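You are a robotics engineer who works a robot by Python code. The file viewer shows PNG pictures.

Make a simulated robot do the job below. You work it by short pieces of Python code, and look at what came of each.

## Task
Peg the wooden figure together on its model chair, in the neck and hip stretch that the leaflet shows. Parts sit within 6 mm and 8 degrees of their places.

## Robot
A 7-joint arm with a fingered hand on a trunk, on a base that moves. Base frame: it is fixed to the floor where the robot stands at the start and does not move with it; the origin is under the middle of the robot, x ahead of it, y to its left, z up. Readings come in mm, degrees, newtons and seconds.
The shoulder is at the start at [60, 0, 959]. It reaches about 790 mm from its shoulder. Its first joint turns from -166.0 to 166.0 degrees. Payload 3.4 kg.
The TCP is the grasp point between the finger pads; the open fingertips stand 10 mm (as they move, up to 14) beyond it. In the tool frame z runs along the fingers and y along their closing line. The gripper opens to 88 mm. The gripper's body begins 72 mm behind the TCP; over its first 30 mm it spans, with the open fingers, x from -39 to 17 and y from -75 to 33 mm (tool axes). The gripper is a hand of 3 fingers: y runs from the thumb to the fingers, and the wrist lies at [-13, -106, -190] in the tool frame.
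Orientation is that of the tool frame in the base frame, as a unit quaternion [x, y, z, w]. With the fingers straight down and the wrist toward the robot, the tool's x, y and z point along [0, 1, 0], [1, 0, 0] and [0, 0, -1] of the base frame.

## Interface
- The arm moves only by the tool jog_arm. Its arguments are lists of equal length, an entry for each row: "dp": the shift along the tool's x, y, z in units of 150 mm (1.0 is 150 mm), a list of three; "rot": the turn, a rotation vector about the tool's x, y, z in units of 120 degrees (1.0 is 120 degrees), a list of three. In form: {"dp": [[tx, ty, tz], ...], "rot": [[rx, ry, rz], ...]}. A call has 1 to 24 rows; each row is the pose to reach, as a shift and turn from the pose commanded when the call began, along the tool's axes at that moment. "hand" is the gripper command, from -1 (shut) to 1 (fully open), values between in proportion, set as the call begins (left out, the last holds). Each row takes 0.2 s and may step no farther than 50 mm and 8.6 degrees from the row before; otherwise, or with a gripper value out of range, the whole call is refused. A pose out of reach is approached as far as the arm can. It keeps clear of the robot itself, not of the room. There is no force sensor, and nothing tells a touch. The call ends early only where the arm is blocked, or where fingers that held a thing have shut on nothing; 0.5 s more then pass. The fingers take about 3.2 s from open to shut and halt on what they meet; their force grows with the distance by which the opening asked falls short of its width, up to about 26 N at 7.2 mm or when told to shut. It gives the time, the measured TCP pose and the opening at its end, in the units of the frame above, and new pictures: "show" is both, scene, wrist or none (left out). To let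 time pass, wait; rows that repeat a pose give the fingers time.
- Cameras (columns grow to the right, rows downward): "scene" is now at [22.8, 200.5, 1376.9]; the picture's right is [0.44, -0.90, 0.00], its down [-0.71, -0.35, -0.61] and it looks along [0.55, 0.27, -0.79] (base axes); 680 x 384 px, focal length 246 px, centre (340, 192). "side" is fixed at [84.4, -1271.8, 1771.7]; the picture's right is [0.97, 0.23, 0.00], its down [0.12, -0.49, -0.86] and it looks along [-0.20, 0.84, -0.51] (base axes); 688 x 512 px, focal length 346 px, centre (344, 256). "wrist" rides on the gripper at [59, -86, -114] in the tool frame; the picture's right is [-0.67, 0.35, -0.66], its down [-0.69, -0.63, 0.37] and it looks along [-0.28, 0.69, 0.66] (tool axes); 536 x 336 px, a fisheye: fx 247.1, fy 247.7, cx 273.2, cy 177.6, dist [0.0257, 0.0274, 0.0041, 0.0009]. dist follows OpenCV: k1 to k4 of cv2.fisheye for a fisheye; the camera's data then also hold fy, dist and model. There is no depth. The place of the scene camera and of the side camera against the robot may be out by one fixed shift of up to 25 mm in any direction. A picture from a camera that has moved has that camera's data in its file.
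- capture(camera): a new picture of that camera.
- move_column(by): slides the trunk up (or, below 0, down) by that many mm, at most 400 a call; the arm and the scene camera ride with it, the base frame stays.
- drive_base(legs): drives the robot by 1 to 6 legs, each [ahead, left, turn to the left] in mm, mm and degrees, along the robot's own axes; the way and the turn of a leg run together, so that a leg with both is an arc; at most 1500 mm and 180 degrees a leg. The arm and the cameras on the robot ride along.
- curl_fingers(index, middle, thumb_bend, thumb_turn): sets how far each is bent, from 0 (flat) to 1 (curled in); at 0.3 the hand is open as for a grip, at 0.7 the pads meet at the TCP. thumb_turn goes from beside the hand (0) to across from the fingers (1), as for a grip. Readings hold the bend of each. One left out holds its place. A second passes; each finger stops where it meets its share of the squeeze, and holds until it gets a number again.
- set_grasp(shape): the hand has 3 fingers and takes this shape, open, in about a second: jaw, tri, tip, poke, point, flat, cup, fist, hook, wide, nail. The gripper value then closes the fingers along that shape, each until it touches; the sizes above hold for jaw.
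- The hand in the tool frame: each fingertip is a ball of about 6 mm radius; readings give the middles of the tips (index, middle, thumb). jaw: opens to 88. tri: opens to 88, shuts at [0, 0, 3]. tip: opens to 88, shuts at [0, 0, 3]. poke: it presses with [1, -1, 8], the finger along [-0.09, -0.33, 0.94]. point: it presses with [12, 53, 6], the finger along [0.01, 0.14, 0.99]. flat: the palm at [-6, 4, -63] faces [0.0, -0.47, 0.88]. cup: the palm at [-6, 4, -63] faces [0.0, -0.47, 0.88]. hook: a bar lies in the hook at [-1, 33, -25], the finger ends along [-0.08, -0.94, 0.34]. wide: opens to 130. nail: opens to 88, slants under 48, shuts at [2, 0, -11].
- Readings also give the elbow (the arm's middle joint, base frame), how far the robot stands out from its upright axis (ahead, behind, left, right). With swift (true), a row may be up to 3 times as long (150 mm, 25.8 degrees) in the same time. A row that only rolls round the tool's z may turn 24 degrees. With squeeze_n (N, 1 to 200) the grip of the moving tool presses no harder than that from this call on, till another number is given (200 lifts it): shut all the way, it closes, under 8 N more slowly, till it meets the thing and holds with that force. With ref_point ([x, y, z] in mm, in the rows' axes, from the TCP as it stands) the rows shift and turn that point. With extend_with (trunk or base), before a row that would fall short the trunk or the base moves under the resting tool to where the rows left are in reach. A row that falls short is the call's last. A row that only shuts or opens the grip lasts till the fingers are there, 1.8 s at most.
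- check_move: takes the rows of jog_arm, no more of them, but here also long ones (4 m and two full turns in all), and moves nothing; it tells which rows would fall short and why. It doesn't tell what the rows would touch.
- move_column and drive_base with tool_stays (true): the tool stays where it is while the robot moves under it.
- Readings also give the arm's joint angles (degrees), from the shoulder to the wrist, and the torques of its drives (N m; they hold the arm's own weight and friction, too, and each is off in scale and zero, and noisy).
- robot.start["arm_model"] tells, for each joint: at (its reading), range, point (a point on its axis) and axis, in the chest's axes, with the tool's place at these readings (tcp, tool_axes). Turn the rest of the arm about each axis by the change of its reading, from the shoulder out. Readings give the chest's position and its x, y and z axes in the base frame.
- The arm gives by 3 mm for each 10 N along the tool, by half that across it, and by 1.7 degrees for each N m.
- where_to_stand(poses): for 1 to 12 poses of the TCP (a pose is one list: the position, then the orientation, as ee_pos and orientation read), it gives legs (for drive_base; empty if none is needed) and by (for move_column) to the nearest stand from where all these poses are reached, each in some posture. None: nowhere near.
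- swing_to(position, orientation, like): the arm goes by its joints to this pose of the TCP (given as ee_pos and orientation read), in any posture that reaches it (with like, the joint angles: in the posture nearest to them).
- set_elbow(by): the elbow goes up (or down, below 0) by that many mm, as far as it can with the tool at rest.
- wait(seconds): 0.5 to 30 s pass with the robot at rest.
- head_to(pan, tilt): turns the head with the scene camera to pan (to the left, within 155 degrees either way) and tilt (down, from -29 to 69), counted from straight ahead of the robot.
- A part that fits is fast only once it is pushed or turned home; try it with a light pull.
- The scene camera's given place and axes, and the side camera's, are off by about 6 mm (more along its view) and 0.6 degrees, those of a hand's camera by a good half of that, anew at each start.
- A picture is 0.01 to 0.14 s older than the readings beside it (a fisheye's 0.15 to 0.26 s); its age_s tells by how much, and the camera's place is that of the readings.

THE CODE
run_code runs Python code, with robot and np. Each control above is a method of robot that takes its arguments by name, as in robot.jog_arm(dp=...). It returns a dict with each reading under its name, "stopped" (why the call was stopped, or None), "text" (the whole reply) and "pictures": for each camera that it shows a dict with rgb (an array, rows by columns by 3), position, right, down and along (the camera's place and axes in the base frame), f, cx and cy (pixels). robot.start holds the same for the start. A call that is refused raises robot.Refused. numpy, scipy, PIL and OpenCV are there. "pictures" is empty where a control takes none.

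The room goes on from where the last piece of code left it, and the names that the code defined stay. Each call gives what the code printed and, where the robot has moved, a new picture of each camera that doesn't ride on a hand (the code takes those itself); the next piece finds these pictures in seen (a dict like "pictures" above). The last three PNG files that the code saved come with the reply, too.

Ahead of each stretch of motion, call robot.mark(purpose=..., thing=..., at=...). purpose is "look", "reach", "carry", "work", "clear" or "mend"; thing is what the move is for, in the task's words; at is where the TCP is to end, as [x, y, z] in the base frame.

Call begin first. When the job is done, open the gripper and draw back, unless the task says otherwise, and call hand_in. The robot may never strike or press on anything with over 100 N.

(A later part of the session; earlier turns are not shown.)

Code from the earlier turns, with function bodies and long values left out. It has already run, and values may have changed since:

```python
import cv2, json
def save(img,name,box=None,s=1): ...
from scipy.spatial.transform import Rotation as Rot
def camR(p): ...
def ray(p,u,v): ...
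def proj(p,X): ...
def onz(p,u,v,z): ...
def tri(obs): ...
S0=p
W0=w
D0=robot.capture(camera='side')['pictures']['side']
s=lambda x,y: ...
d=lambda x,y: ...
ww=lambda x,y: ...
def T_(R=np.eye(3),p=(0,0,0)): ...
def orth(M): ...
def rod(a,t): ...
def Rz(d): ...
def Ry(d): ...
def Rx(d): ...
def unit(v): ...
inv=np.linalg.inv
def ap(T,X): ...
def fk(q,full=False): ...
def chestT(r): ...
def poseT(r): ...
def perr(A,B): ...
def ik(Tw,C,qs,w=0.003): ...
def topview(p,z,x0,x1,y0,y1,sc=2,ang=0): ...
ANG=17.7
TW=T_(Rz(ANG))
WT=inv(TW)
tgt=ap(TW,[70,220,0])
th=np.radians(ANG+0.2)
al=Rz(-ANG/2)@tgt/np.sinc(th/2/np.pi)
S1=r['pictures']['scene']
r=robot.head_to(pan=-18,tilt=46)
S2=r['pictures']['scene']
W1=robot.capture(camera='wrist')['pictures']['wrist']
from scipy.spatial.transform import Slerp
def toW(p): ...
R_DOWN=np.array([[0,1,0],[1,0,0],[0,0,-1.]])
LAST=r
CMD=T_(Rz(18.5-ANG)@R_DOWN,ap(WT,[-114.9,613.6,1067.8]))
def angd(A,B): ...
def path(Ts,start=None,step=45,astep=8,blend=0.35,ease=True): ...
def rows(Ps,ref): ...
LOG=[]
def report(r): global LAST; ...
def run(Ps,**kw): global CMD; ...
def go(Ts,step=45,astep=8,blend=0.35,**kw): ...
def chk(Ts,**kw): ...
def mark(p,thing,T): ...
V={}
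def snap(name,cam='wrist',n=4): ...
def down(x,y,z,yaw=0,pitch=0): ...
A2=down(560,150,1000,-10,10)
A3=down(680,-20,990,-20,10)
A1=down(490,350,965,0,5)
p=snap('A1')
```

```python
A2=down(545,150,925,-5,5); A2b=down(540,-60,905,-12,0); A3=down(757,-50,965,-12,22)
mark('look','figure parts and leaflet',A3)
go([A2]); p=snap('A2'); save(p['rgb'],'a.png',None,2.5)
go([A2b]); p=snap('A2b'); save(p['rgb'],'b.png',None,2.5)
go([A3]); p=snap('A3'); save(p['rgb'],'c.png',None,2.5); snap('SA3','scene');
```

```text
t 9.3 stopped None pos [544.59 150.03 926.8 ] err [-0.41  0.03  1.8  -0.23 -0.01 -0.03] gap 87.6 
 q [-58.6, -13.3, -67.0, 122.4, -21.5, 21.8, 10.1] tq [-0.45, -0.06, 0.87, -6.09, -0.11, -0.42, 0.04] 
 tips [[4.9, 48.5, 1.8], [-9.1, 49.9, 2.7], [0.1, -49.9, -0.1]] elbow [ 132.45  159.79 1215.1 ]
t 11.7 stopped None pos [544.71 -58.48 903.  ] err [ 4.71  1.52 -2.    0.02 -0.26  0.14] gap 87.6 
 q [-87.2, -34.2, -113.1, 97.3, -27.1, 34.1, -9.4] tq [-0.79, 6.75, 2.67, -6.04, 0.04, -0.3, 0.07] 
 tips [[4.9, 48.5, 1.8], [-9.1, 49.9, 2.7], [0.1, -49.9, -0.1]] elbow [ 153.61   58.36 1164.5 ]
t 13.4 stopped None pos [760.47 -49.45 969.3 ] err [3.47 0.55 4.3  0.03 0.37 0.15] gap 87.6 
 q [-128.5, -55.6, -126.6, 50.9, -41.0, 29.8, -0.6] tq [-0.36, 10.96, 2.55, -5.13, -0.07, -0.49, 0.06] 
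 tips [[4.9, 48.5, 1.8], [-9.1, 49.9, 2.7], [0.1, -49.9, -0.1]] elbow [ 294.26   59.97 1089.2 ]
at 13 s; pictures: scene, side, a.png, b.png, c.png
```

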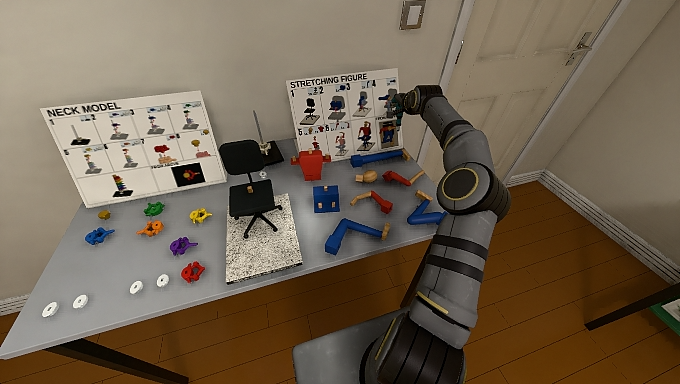

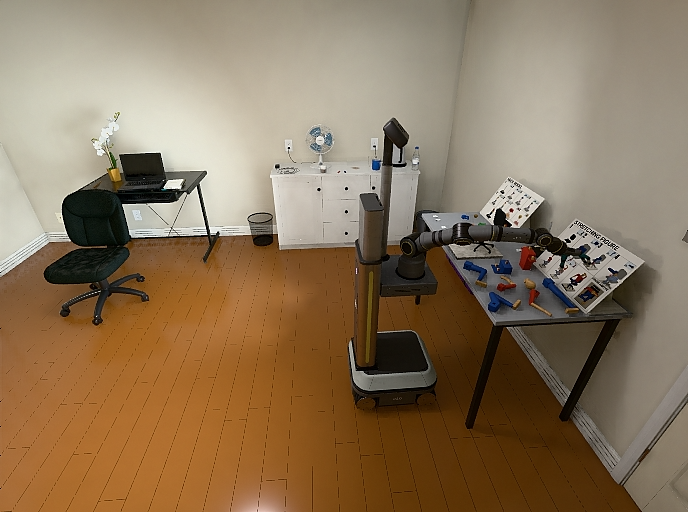

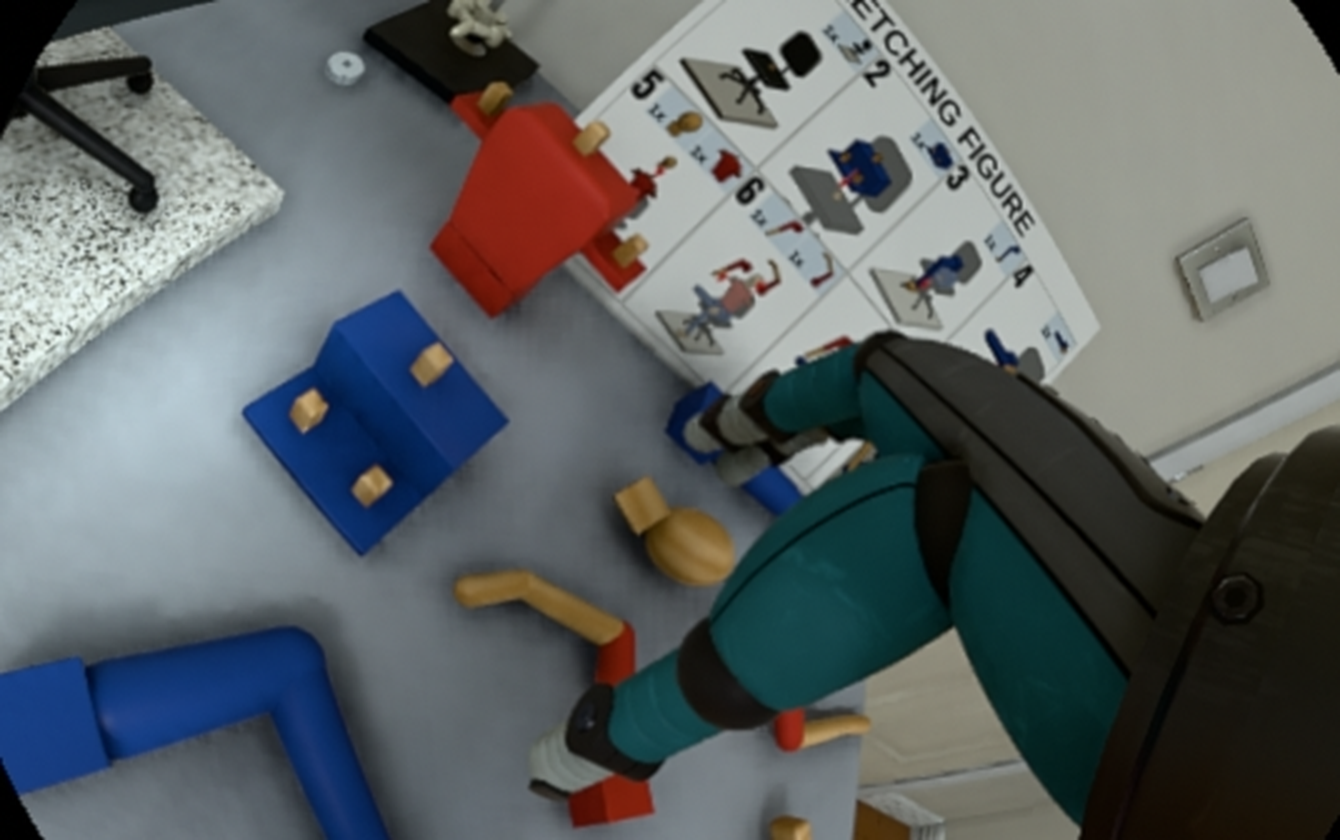

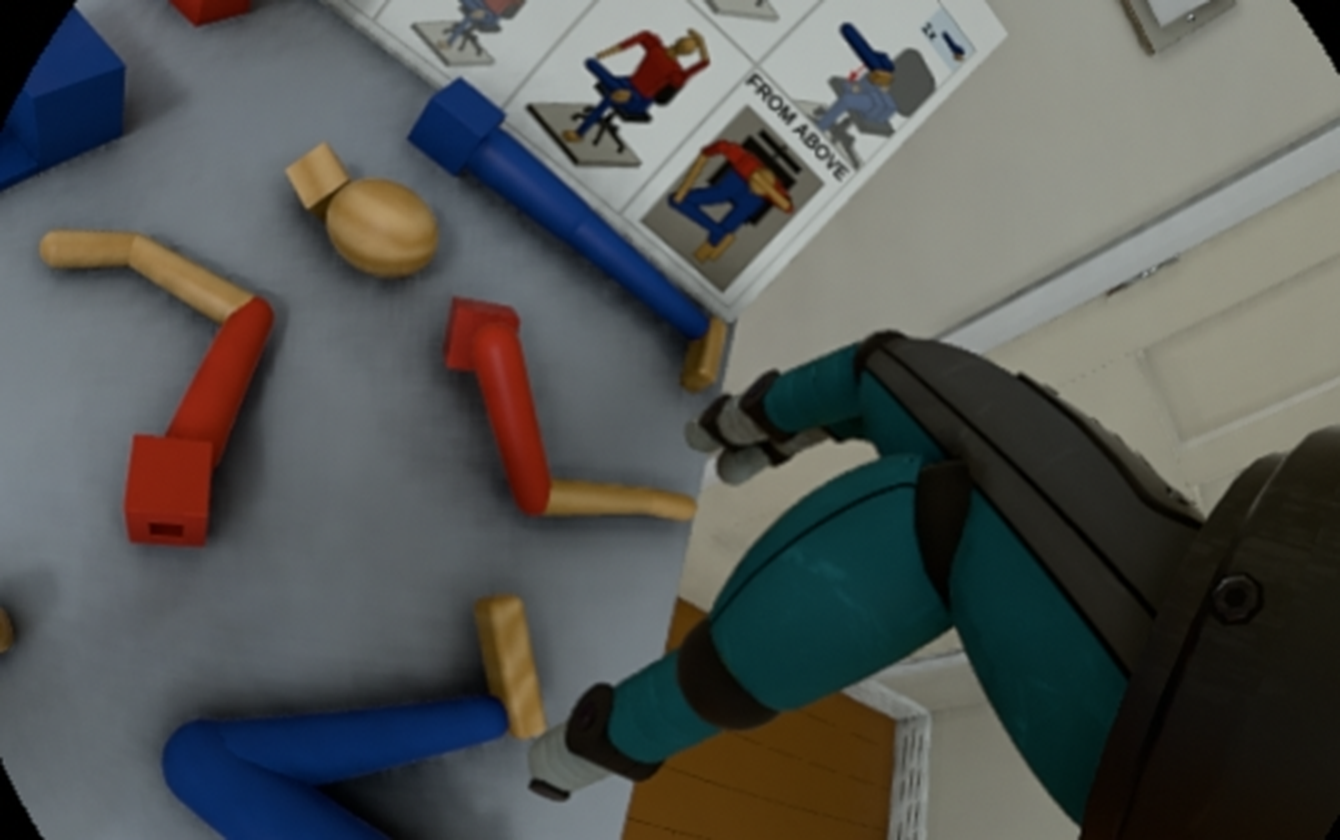

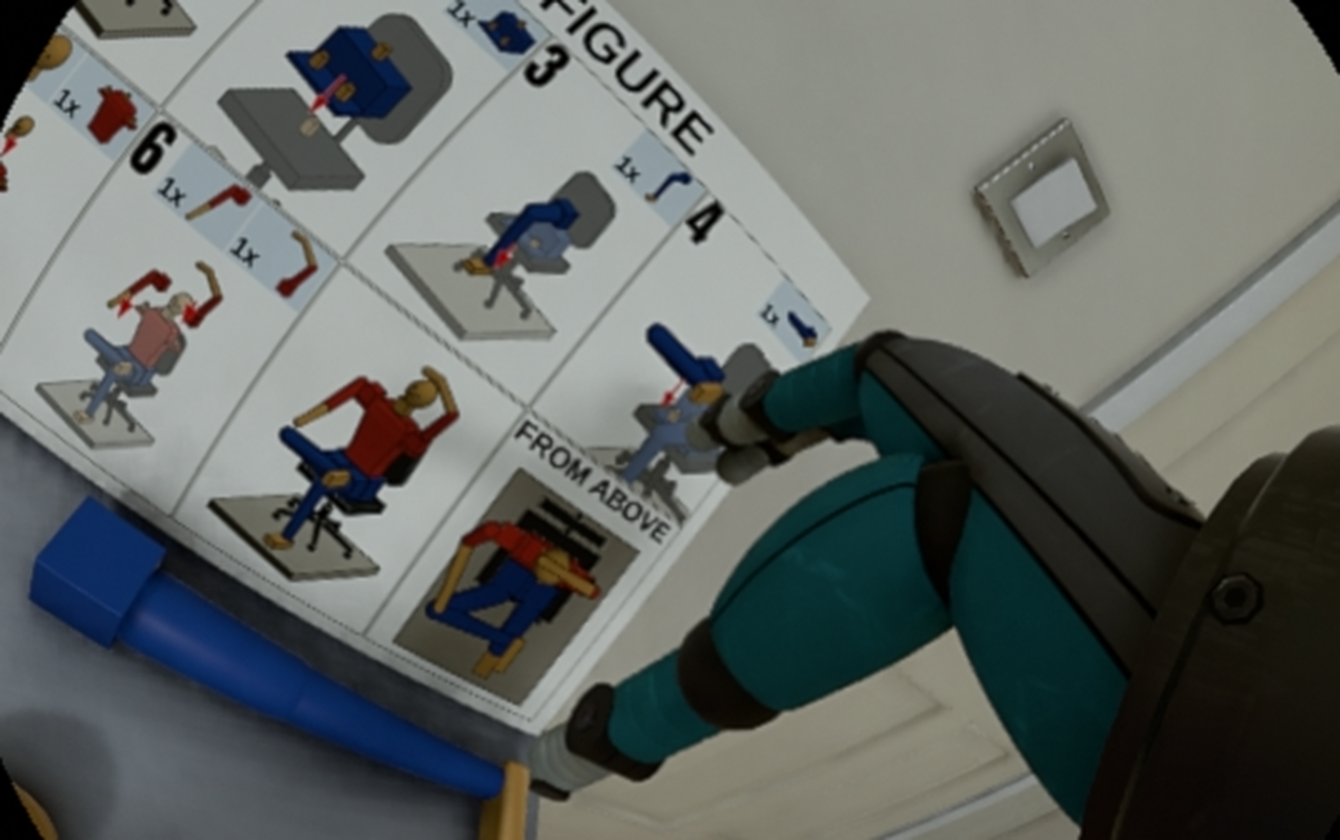

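```python
def virt(p,target,size_mm,px=1000,up=(0,0,1),asp=1.0):
    # pinhole re-view from the same camera place
    o=np.asarray(p['position']); a=np.asarray(target,float)-o; dist=np.linalg.norm(a); a/=dist
    rt=unit(np.cross(a,up)); dn=np.cross(a,rt); f=px*dist/size_mm; h=int(px*asp)
    U,Vv=np.meshgrid(np.arange(px)+.5,np.arange(h)+.5)
    D=((U-px/2)/f)[...,None]*rt+((Vv-h/2)/f)[...,None]*dn+a
    uv=proj(p,o+D.reshape(-1,3)*100).reshape(h,px,2).astype(np.float32)-.5
    return dict(position=o,right=rt,down=dn,along=a,f=f,cx=px/2,cy=h/2,rgb=cv2.remap(p['rgb'],uv[...,0],uv[...,1],cv2.INTER_CUBIC))
def gam(im,g=0.65): return (255*(np.asarray(im)/255.)**g).astype(np.uint8)
p=V['A3']
save(gam(virt(p,p['position']+300*ray(p,420/2.5,510/2.5),230,1400,asp=0.65)['rgb']),'a.png')
save(gam(virt(p,p['position']+300*ray(p,150/2.5,290/2.5),200,1000)['rgb']),'b.png')
save(gam(virt(p,p['position']+300*ray(p,520/2.5,230/2.5),380,1500,asp=0.45)['rgb']),'c.png')
for k in ('A1','A2','A2b','A3'):
    p=V[k]; print(k,(inv(p['meas'])@T_(camR(p),p['position']))[:3].round(3).tolist())
for c,r in LOG: print(perr(WT@chestT(r)@fk(r['joint angles']),c), perr(WT@poseT(r),c), r['chest position'],r['robot x, y, heading'],r['chest axes'][2])
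```

```text
A1 [[-0.668, -0.687, -0.286, 59.511], [0.349, -0.629, 0.695, -86.888], [-0.657, 0.364, 0.66, -112.65]]
A2 [[-0.669, -0.686, -0.286, 59.609], [0.349, -0.629, 0.694, -85.641], [-0.656, 0.365, 0.66, -112.186]]
A2b [[-0.67, -0.686, -0.285, 57.936], [0.349, -0.629, 0.694, -86.976], [-0.656, 0.365, 0.661, -115.907]]
A3 [[-0.669, -0.687, -0.284, 57.799], [0.35, -0.628, 0.695, -87.028], [-0.656, 0.366, 0.661, -114.596]]
[ 2.03 -1.46 -0.4  -0.07  0.11  0.12] [ 1.08 -0.25  0.8  -0.05 -0.    0.14] [-2.0, 227.2, 958.0] [-1.1, 226.7, 18.4] [-0.0008, 0.0004, 1.0]
[ 2.16 -1.53  1.37 -0.21  0.05  0.09] [-0.41  0.03  1.8  -0.23 -0.01 -0.03] [-1.5, 226.4, 958.4] [-1.1, 226.7, 18.4] [-0.0006, 0.0002, 1.0]
[ 5.41 -0.74 -1.81  0.04 -0.25  0.17] [ 4.71  1.52 -2.    0.02 -0.26  0.14] [-1.3, 226.0, 958.4] [-1.1, 226.7, 18.4] [-0.0004, -0.0002, 1.0]
[ 3.58 -2.44  3.64  0.12  0.32  0.12] [3.47 0.55 4.3  0.03 0.37 0.15] [-1.0, 226.2, 958.4] [-1.1, 226.7, 18.4] [0.0, 0.0, 1.0]
at 13 s; pictures: a.png, b.png, c.png
```

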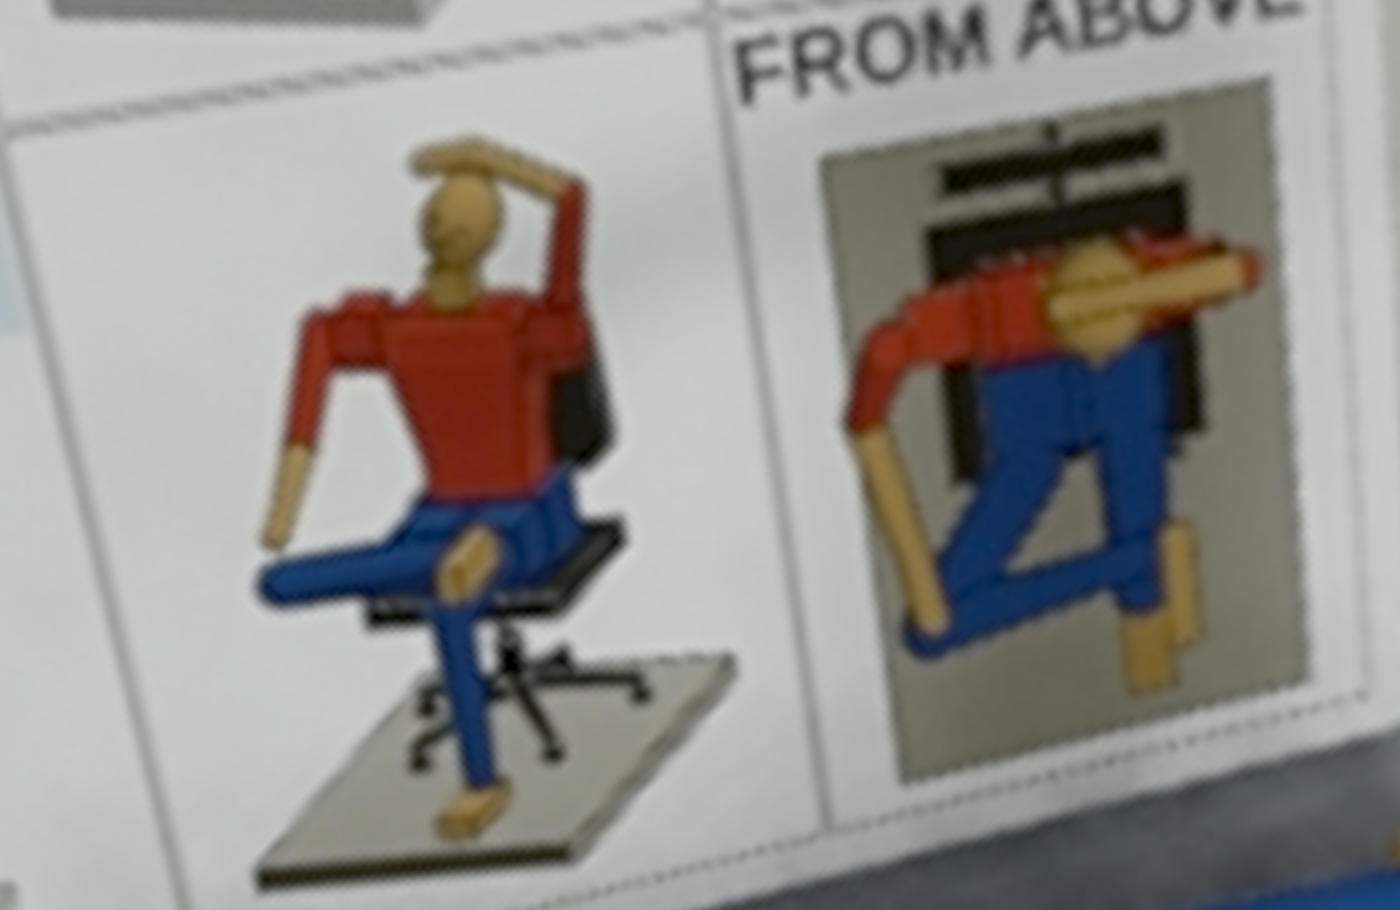

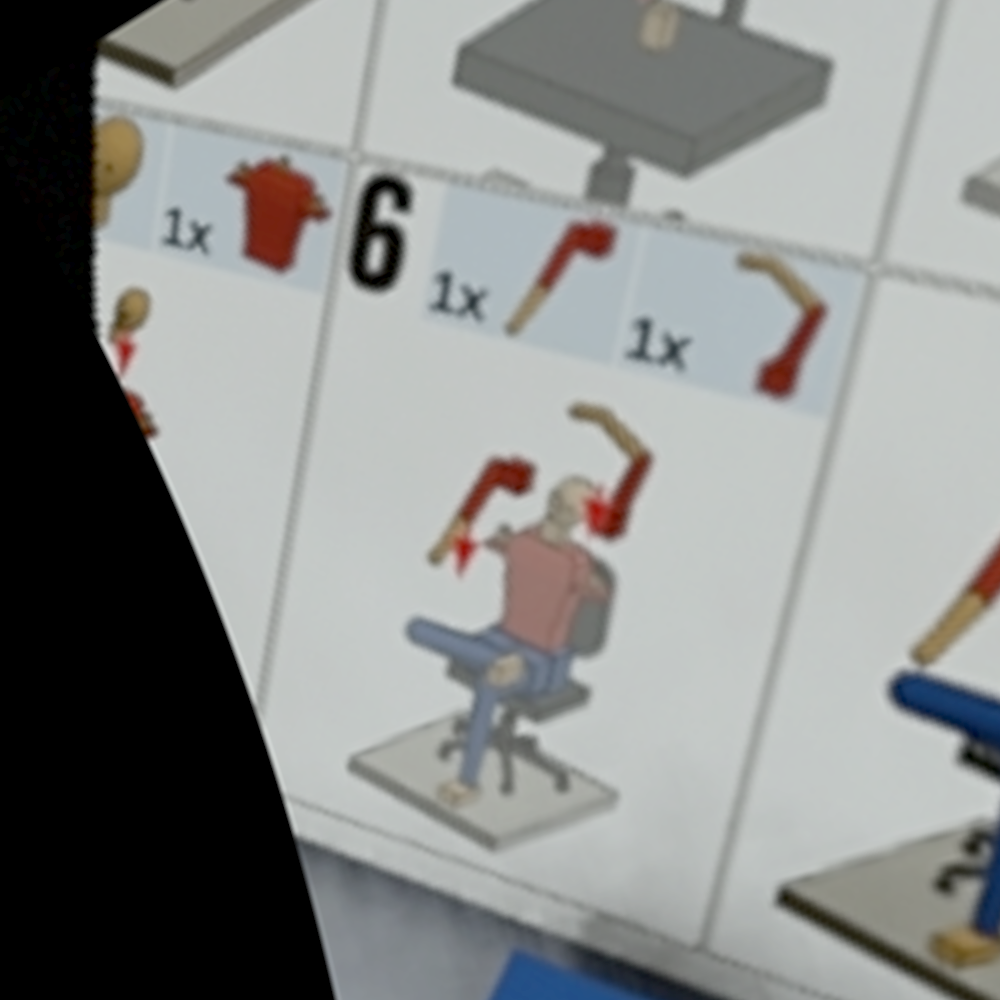

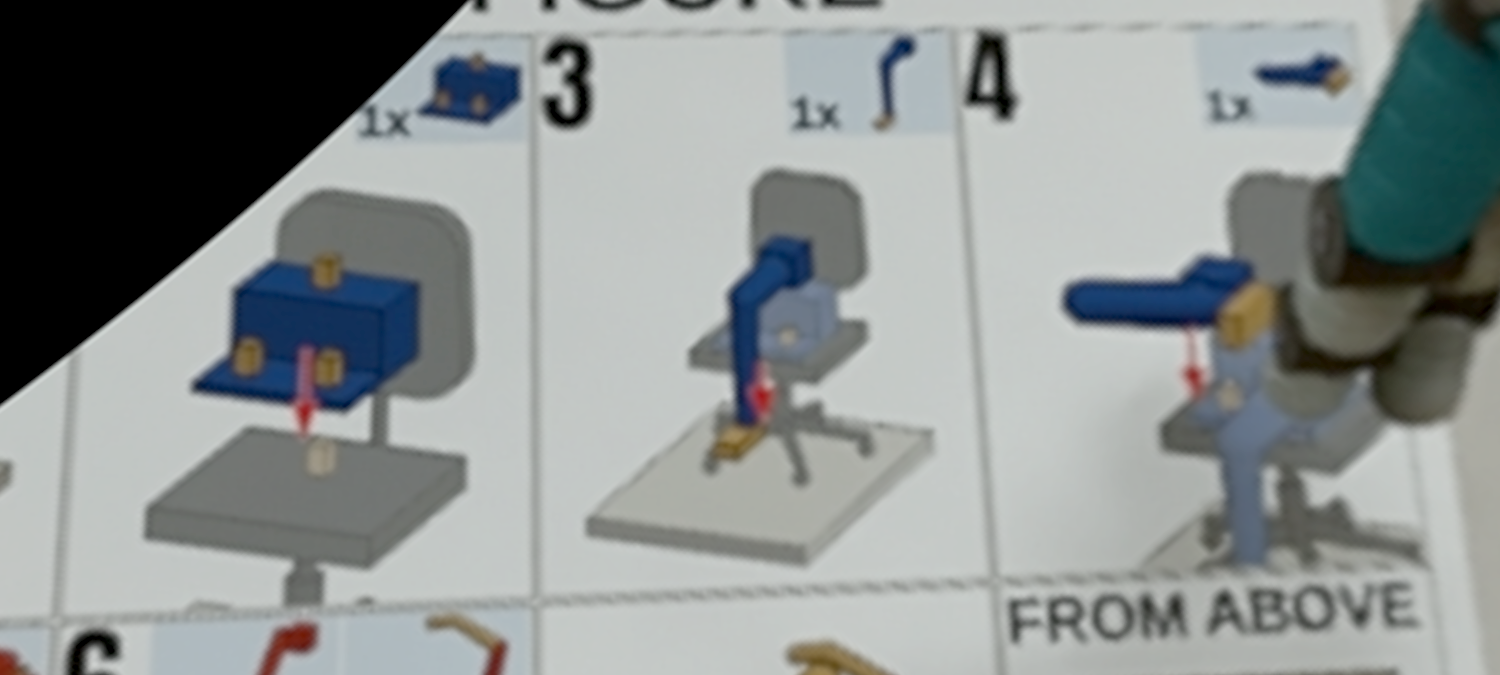

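```python
def camT(p): return T_(orth(camR(p)),p['position'])
for k in ('A1','A2','A2b','A3'):
    p=V[k]; X=inv(p['cmd'])@camT(p); print(k,X[:3,3],np.degrees(Rot.from_matrix(X[:3,:3]).as_rotvec()))
X=inv(poseT(robot.start))@camT(W0); print(X[:3,3],np.degrees(Rot.from_matrix(X[:3,:3]).as_rotvec()))
HE0=X.copy()
for i in range(3):
    c=robot.capture(camera='wrist'); print(perr(camT(toW(c['pictures']['wrist']))@inv(HE0),CMD),c['taken'])
for k in ('A1','A2','A2b','A3'):
    p=V[k]; print(k,perr(camT(p)@inv(HE0),p['cmd']))
p=V['A2']
save(gam(virt(p,[630,230,790],170,1000)['rgb']),'a.png')
save(gam(virt(p,[770,247,840],190,1000)['rgb']),'b.png')
save(gam(virt(V['A1'],[630,444,895],120,1000)['rgb']),'c.png')
```

```text
A1 [  59.11  -85.89 -113.32] [-41.66  46.83 130.52]
A2 [  60.07  -85.94 -113.72] [-41.92  46.72 130.62]
A2b [  60.05  -83.33 -113.6 ] [-41.52  47.18 130.62]
A3 [  58.79  -81.8  -117.93] [-41.27  46.44 130.67]
[  58.6  -88.9 -114.4] [-41.53  46.79 130.73]
[ 5.01 -0.56  5.27  0.02  0.33  0.16] 
[ 5.01 -0.56  5.27  0.02  0.33  0.16] 
[ 5.01 -0.56  5.27  0.02  0.33  0.16] 
A1 [ 3.34  0.4  -0.52 -0.17 -0.07  0.12]
A2 [ 3.09  0.51 -0.01 -0.29 -0.04 -0.1 ]
A2b [ 6.46  0.42 -0.44  0.01 -0.29  0.1 ]
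A3 [ 5.01 -0.56  5.27  0.02  0.33  0.16]
at 13 s; pictures: a.png, b.png, c.png
```

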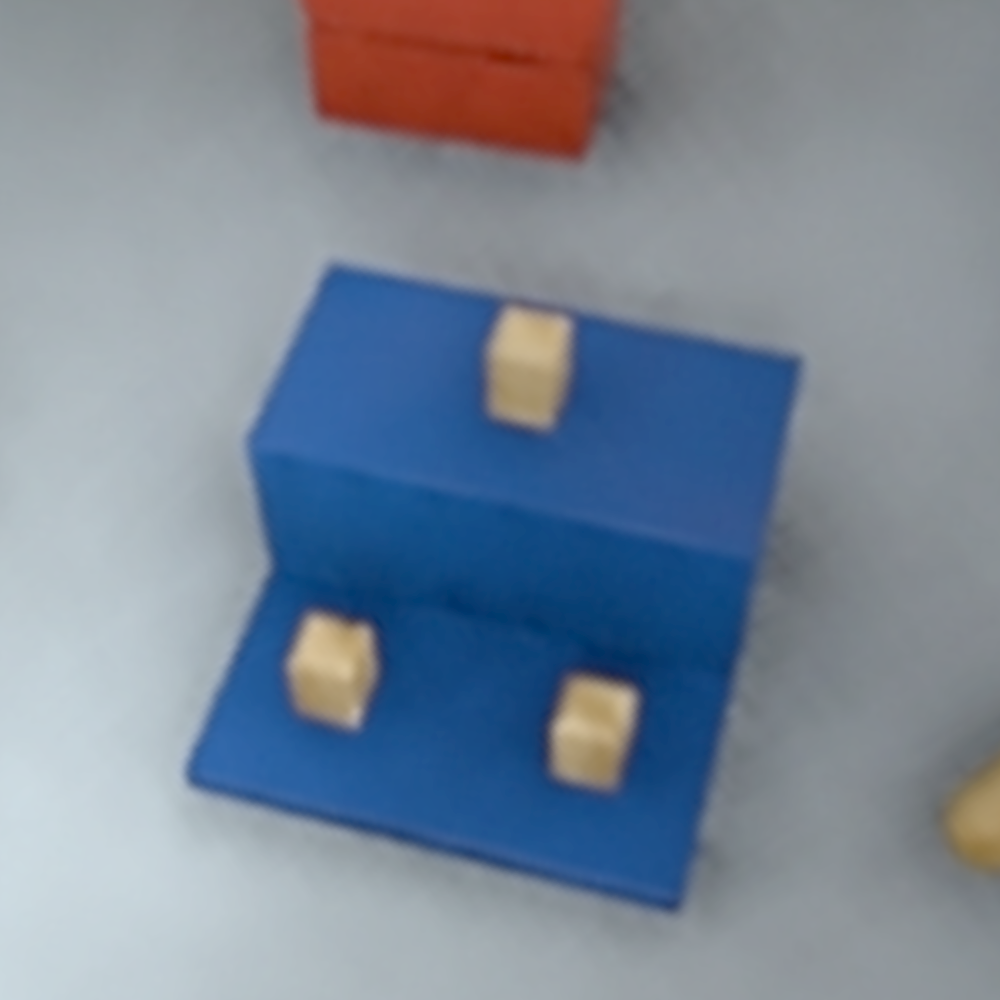

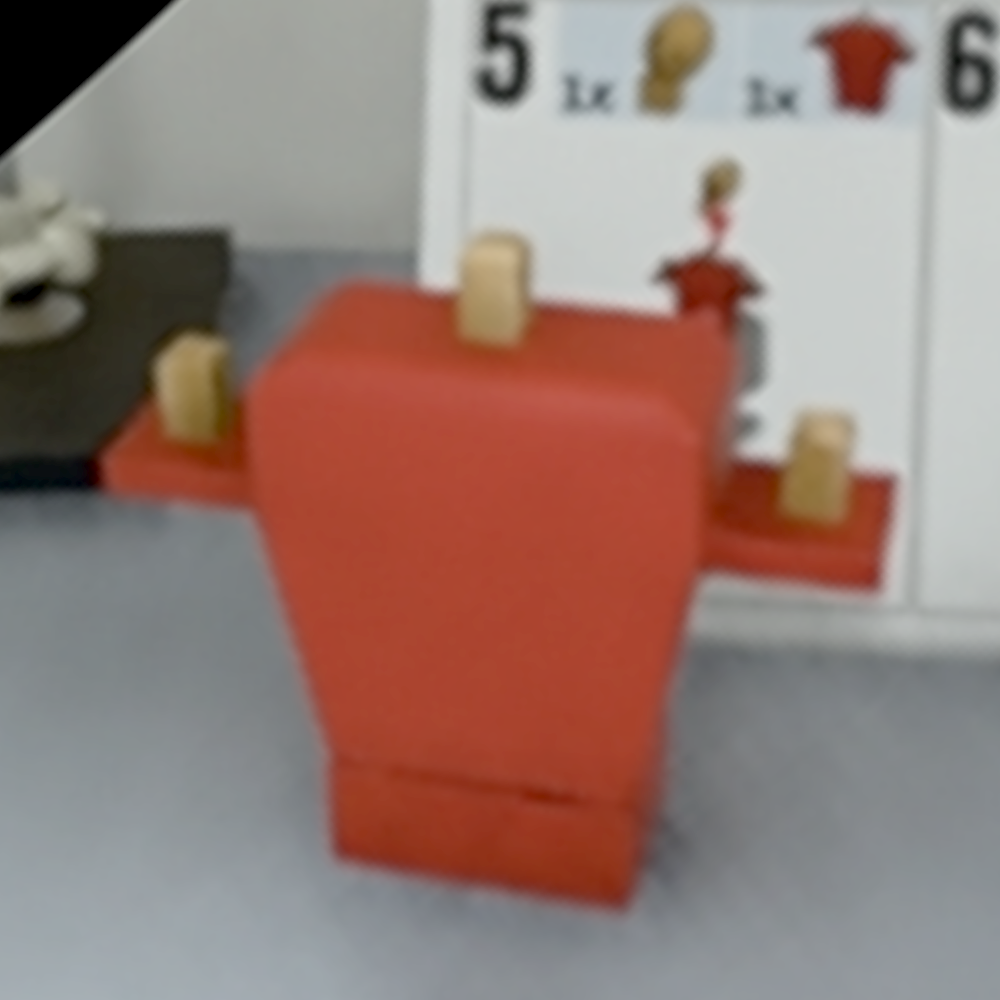

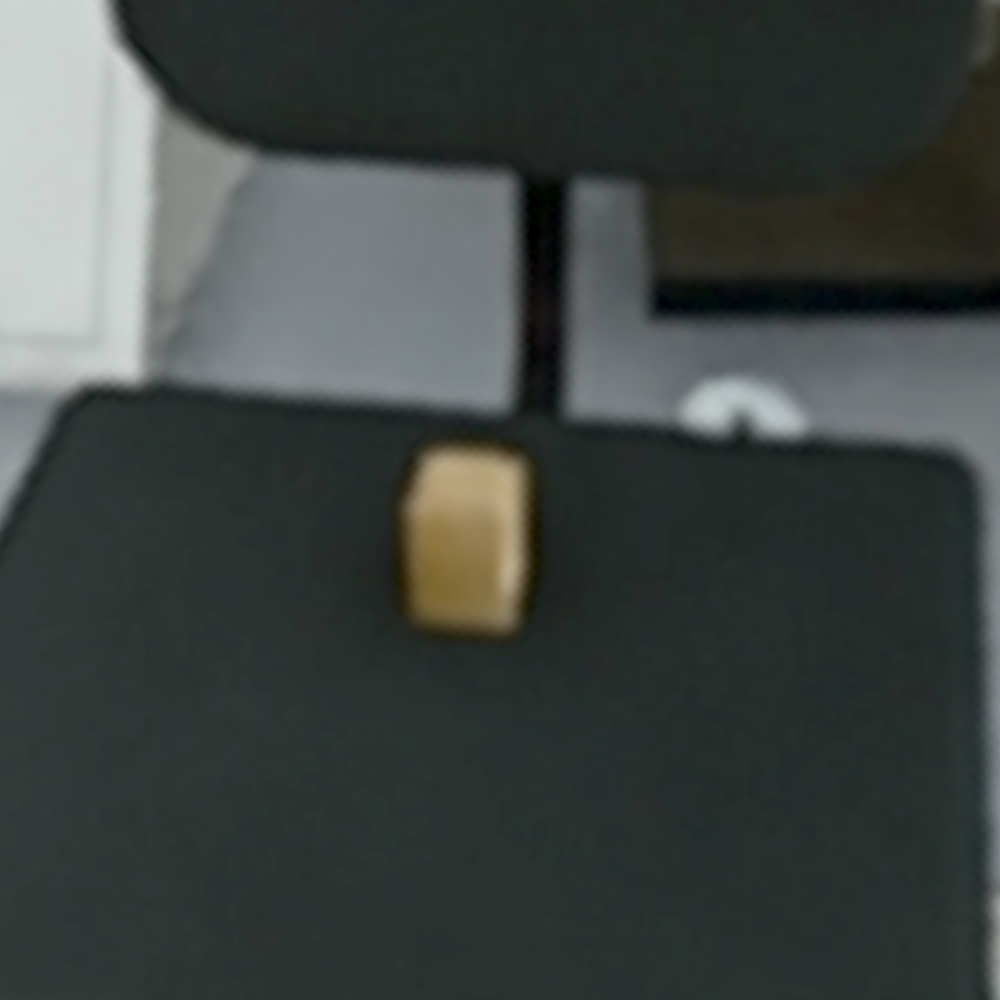

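```python
o=lambda k,x,y:(V[k],x/2.5,y/2.5)
w0=lambda x,y:(V['W0'],120+x/5,y/5)
s0=lambda x,y:(V['S0'],220+x/5,70+y/5)
s2=lambda x,y:(V['S2'],170+x/4,40+y/4)
PTS={
'pel tBL':[o('A2',400,290),o('A1',686,523),w0(743,447),s0(613,411),s2(574,585)],
'pel tBR':[o('A2',508,420),o('A2b',124,66),w0(835,540),s0(729,440),s2(675,580)],
'pel tFL':[o('A2',334,323),o('A1',645,545)],
'pel tFR':[o('A2',447,476),o('A2b',33,100)],
'pel sFL':[o('A2',244,410),o('A1',586,617),w0(654,548),s0(571,533),s2(580,690)],
'pel sFR':[o('A2',363,553),w0(758,642),s0(690,565),s2(680,685)],
'pel pegL':[o('A2',315,402),o('A1',638,611),w0(710,535),s0(605,501),s2(602,652)],
'plate BR':[o('A2',283,192),o('A1',578,426),w0(603,362),s0(494,405),s2(471,613)],
'plate FR':[o('A1',331,804),w0(467,686),s0(402,722),s2(530,888)],
'seat peg':[o('A1',520,239),w0(561,155),s0(294,316),s2(321,588)],
'torso bFL':[o('A2',431,246),o('A1',668,455),w0(703,400),s0(606,377),s2(541,563)],
'torso bFR':[o('A2',493,316),o('A1',713,510),o('A2b',198,26),w0(765,453),s0(682,391),s2(604,559)],
'torso pegL':[o('A2',503,90),o('A1',746,355),w0(773,259),s0(573,240),s2(498,467)],
'torso peg':[o('A2',600,130),w0(874,296),s0(656,221),s2(562,438)],
'leaf TR':[o('A2',1100,326),o('A2b',1008,32),o('A3',870,298),w0(1352,408),s2(910,114),(V['S0'],335+1200/8,25+175/8)],
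'leaf TL':[o('A1',959,177),w0(1012,10),s2(464,163),(V['S0'],335+143/8,25+108/8)],
'head':[o('A2',690,545),o('A2b',383,228),w0(965,640),s0(922,450),s2(801,545)],
'disc':[o('A2',345,67),s0(435,289),s2(374,538)],
'Lhand':[o('A2',470,592),o('A2b',58,249),w0(828,670),s0(765,553),s2(731,654)],
'seat FR':[o('A1',508,457),w0(595,320),s0(360,420),s2(421,668)],
'seat FL':[o('A1',295,235),w0(390,170),s0(174,395),s2(241,686)],
'seat BL':[o('A1',460,155),w0(470,86),s0(230,290),s2(240,585)],
'seat BR':[o('A1',618,318),s0(408,307),s2(406,558)],
}
for k,ob in PTS.items():
    wo=[x for x in ob if x[0].get('model')]
    print(k,tri(wo) if len(wo)>1 else '', '| all',tri(ob))
```

```text
pel tBL (array([660.13, 261.34, 816.34]), [[0.2, -1.3], [-0.1, -0.0], [-0.0, 0.5]]) | all (array([667.99, 259.73, 816.28]), [[4.9, -3.6], [2.0, -2.7], [0.8, -0.7], [-0.4, 1.9], [0.4, 2.7]])
pel tBR (array([638.58, 187.6 , 821.86]), [[-2.1, -2.7], [0.4, 1.8], [0.9, 0.4]]) | all (array([641.4 , 184.81, 826.01]), [[2.7, -4.3], [4.6, -1.1], [2.7, -0.4], [-1.2, 2.0], [-0.6, 2.6]])
pel tFL (array([634.03, 273.26, 800.19]), [[1.0, -1.6], [-0.8, 1.2]]) | all (array([634.03, 273.26, 800.19]), [[1.0, -1.6], [-0.8, 1.2]])
pel tFR (array([595.42, 192.28, 825.13]), [[1.9, -2.4], [-2.1, 2.8]]) | all (array([595.42, 192.28, 825.13]), [[1.9, -2.4], [-2.1, 2.8]])
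pel sFL (array([581.43, 277.94, 780.12]), [[-0.3, -1.9], [-0.2, -0.3], [0.3, 0.8]]) | all (array([585.42, 276.69, 784.1 ]), [[3.6, -5.2], [3.1, -2.5], [1.8, -0.6], [-0.9, 2.3], [0.2, 2.7]])
pel sFR (array([564.93, 201.52, 782.75]), [[-1.0, -3.1], [0.5, 1.1]]) | all (array([570.17, 199.59, 785.88]), [[3.9, -6.6], [2.0, -0.4], [-1.0, 1.9], [0.2, 1.6]])
pel pegL (array([598.45, 255.85, 796.08]), [[-0.4, -2.3], [0.3, -0.3], [0.1, 1.0]]) | all (array([602.36, 254.94, 800.37]), [[3.5, -6.0], [3.4, -2.6], [1.5, -0.5], [-0.2, 2.1], [-0.1, 3.3]])
plate BR (array([681.46, 349.45, 789.82]), [[0.5, -1.8], [-0.2, -0.1], [-0.1, 0.8]]) | all (array([689.28, 347.31, 789.6 ]), [[5.6, -2.9], [2.6, -1.9], [1.1, -0.1], [-1.1, 2.0], [-0.4, 2.5]])
plate FR (array([417.67, 348.56, 792.26]), [[-1.4, -1.1], [0.7, 0.3]]) | all (array([424.54, 346.71, 796.55]), [[4.5, -5.5], [3.3, -2.5], [-1.5, 2.5], [0.2, 2.9]])
seat peg (array([609.73, 444.96, 913.91]), [[-0.0, -1.2], [0.1, 0.5]]) | all (array([638.15, 445.36, 900.52]), [[5.8, -2.4], [-0.2, -0.0], [0.8, 0.9], [-1.3, 1.8]])
torso bFL (array([739.97, 276.63, 777.3 ]), [[0.3, -0.5], [-0.2, 0.2], [-0.0, 0.1]]) | all (array([748.79, 275.16, 775.14]), [[3.4, -1.4], [1.0, -1.6], [0.4, -0.7], [-0.3, 1.2], [0.2, 1.9]])
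torso bFR (array([725.7 , 224.21, 783.27]), [[-1.6, -2.8], [-0.0, 0.1], [0.7, 1.0], [0.6, 0.7]]) | all (array([729.07, 222.43, 784.36]), [[0.8, -3.5], [1.4, -0.6], [3.6, 0.2], [1.4, 0.2], [-1.4, 1.6], [-0.1, 1.7]])
torso pegL (array([766.33, 302.48, 870.67]), [[0.1, -0.5], [-0.8, -0.8], [0.5, 0.6]]) | all (array([777.29, 300.55, 868.68]), [[4.0, -0.1], [0.3, -2.4], [1.0, -0.2], [0.2, 1.3], [-0.9, 1.8]])
torso peg (array([759.95, 246.81, 897.16]), [[0.9, -1.1], [-0.4, 0.4]]) | all (array([771.54, 244.37, 894.79]), [[4.1, -0.6], [-0.1, -0.3], [0.2, 0.9], [-0.9, 0.8]])
leaf TR (array([ 950.5 , -137.17, 1049.46]), [[-0.6, -0.5], [-0.7, -0.3], [0.3, 0.2], [0.5, 0.3]]) | all (array([ 958.63, -142.22, 1049.77]), [[-0.7, -0.7], [-0.0, 0.9], [0.6, 0.4], [0.8, -0.0], [0.0, 0.3], [-0.7, 0.1]])
leaf TL (array([ 926.87,  283.11, 1050.32]), [[-0.3, -1.0], [0.3, 0.5]]) | all (array([ 980.13,  269.89, 1044.9 ]), [[-1.4, 0.1], [1.3, 0.5], [-0.4, 0.3], [-0.3, -0.5]])
head (array([667.04,  61.29, 806.76]), [[-0.7, -1.6], [-0.3, 0.4], [0.5, 0.5]]) | all (array([670.7 ,  59.61, 808.4 ]), [[1.5, -3.2], [3.0, -1.3], [1.2, -0.3], [-0.8, 1.5], [0.0, 1.7]])
disc  | all (array([812.94, 414.63, 788.83]), [[4.6, -3.0], [-0.4, 1.0], [0.0, 1.5]])
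Lhand (array([574.56, 156.09, 791.8 ]), [[-2.4, -2.5], [0.5, 1.4], [1.0, 0.4]]) | all (array([577.19, 154.73, 796.57]), [[1.5, -4.8], [3.0, -2.7], [2.5, -0.8], [-1.1, 2.0], [0.4, 2.3]])
seat FR (array([531.31, 390.2 , 902.34]), [[-2.5, -2.8], [1.2, 0.9]]) | all (array([553.25, 386.32, 892.36]), [[6.7, -9.5], [2.2, 0.1], [-0.2, 3.9], [-0.8, 1.2]])
seat FL (array([536.89, 499.07, 898.23]), [[-0.1, -1.4], [0.1, 0.6]]) | all (array([560.68, 499.96, 891.74]), [[15.3, -6.6], [2.3, -1.8], [-1.1, 3.2], [-1.0, 4.7]])
seat BL (array([642.48, 499.75, 898.4 ]), [[0.1, -0.4], [-0.0, 0.2]]) | all (array([676.51, 504.21, 883.06]), [[7.0, -0.7], [-0.4, -0.8], [0.1, 1.0], [-1.1, 2.0]])
seat BR  | all (array([672.86, 385.4 , 884.82]), [[3.5, -2.8], [0.9, 1.4], [-1.0, 0.9]])
at 13 s; pictures: none, as the robot has not moved
```

```python
HEn=T_(Rot.from_rotvec(np.radians([-41.55,46.8,130.65])).as_matrix(),[58.8,-86.4,-113.9])
Xs=[inv(V[k]['meas'])@camT(V[k]) for k in ('A1','A2','A2b','A3')]+[HE0]
HEn[:3,:3]=Rot.from_matrix([x[:3,:3] for x in Xs]).mean().as_matrix()
def withT(p,T):
    q=dict(p); q['position']=T[:3,3]; q['right'],q['down'],q['along']=T[:3,:3].T; return q
p=withT(V['A2b'],HEn)
sc=8; box=(190,130,340,336)
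im=cv2.resize(gam(p['rgb'])[box[1]:box[3],box[0]:box[2]],None,fx=6,fy=6,interpolation=cv2.INTER_CUBIC)
for t in p['tips']:
    a=unit(t-p['position']); u=unit(np.cross(a,[0,0,1])); v=np.cross(a,u); th=np.linspace(0,6.28,30)[:,None]
    for x,y in (proj(p,t+6*(np.cos(th)*u+np.sin(th)*v))-box[:2])*6: cv2.circle(im,(int(x),int(y)),1,(255,0,0),-1)
save(im,'a.png')
save(gam(V['SA3']['rgb']),'b.png',(370,70,470,145),10)
save(gam(seen['side']['rgb']),'c.png',(510,210,610,295),10)
```

```text
at 13 s; pictures: a.png, b.png, c.png
```

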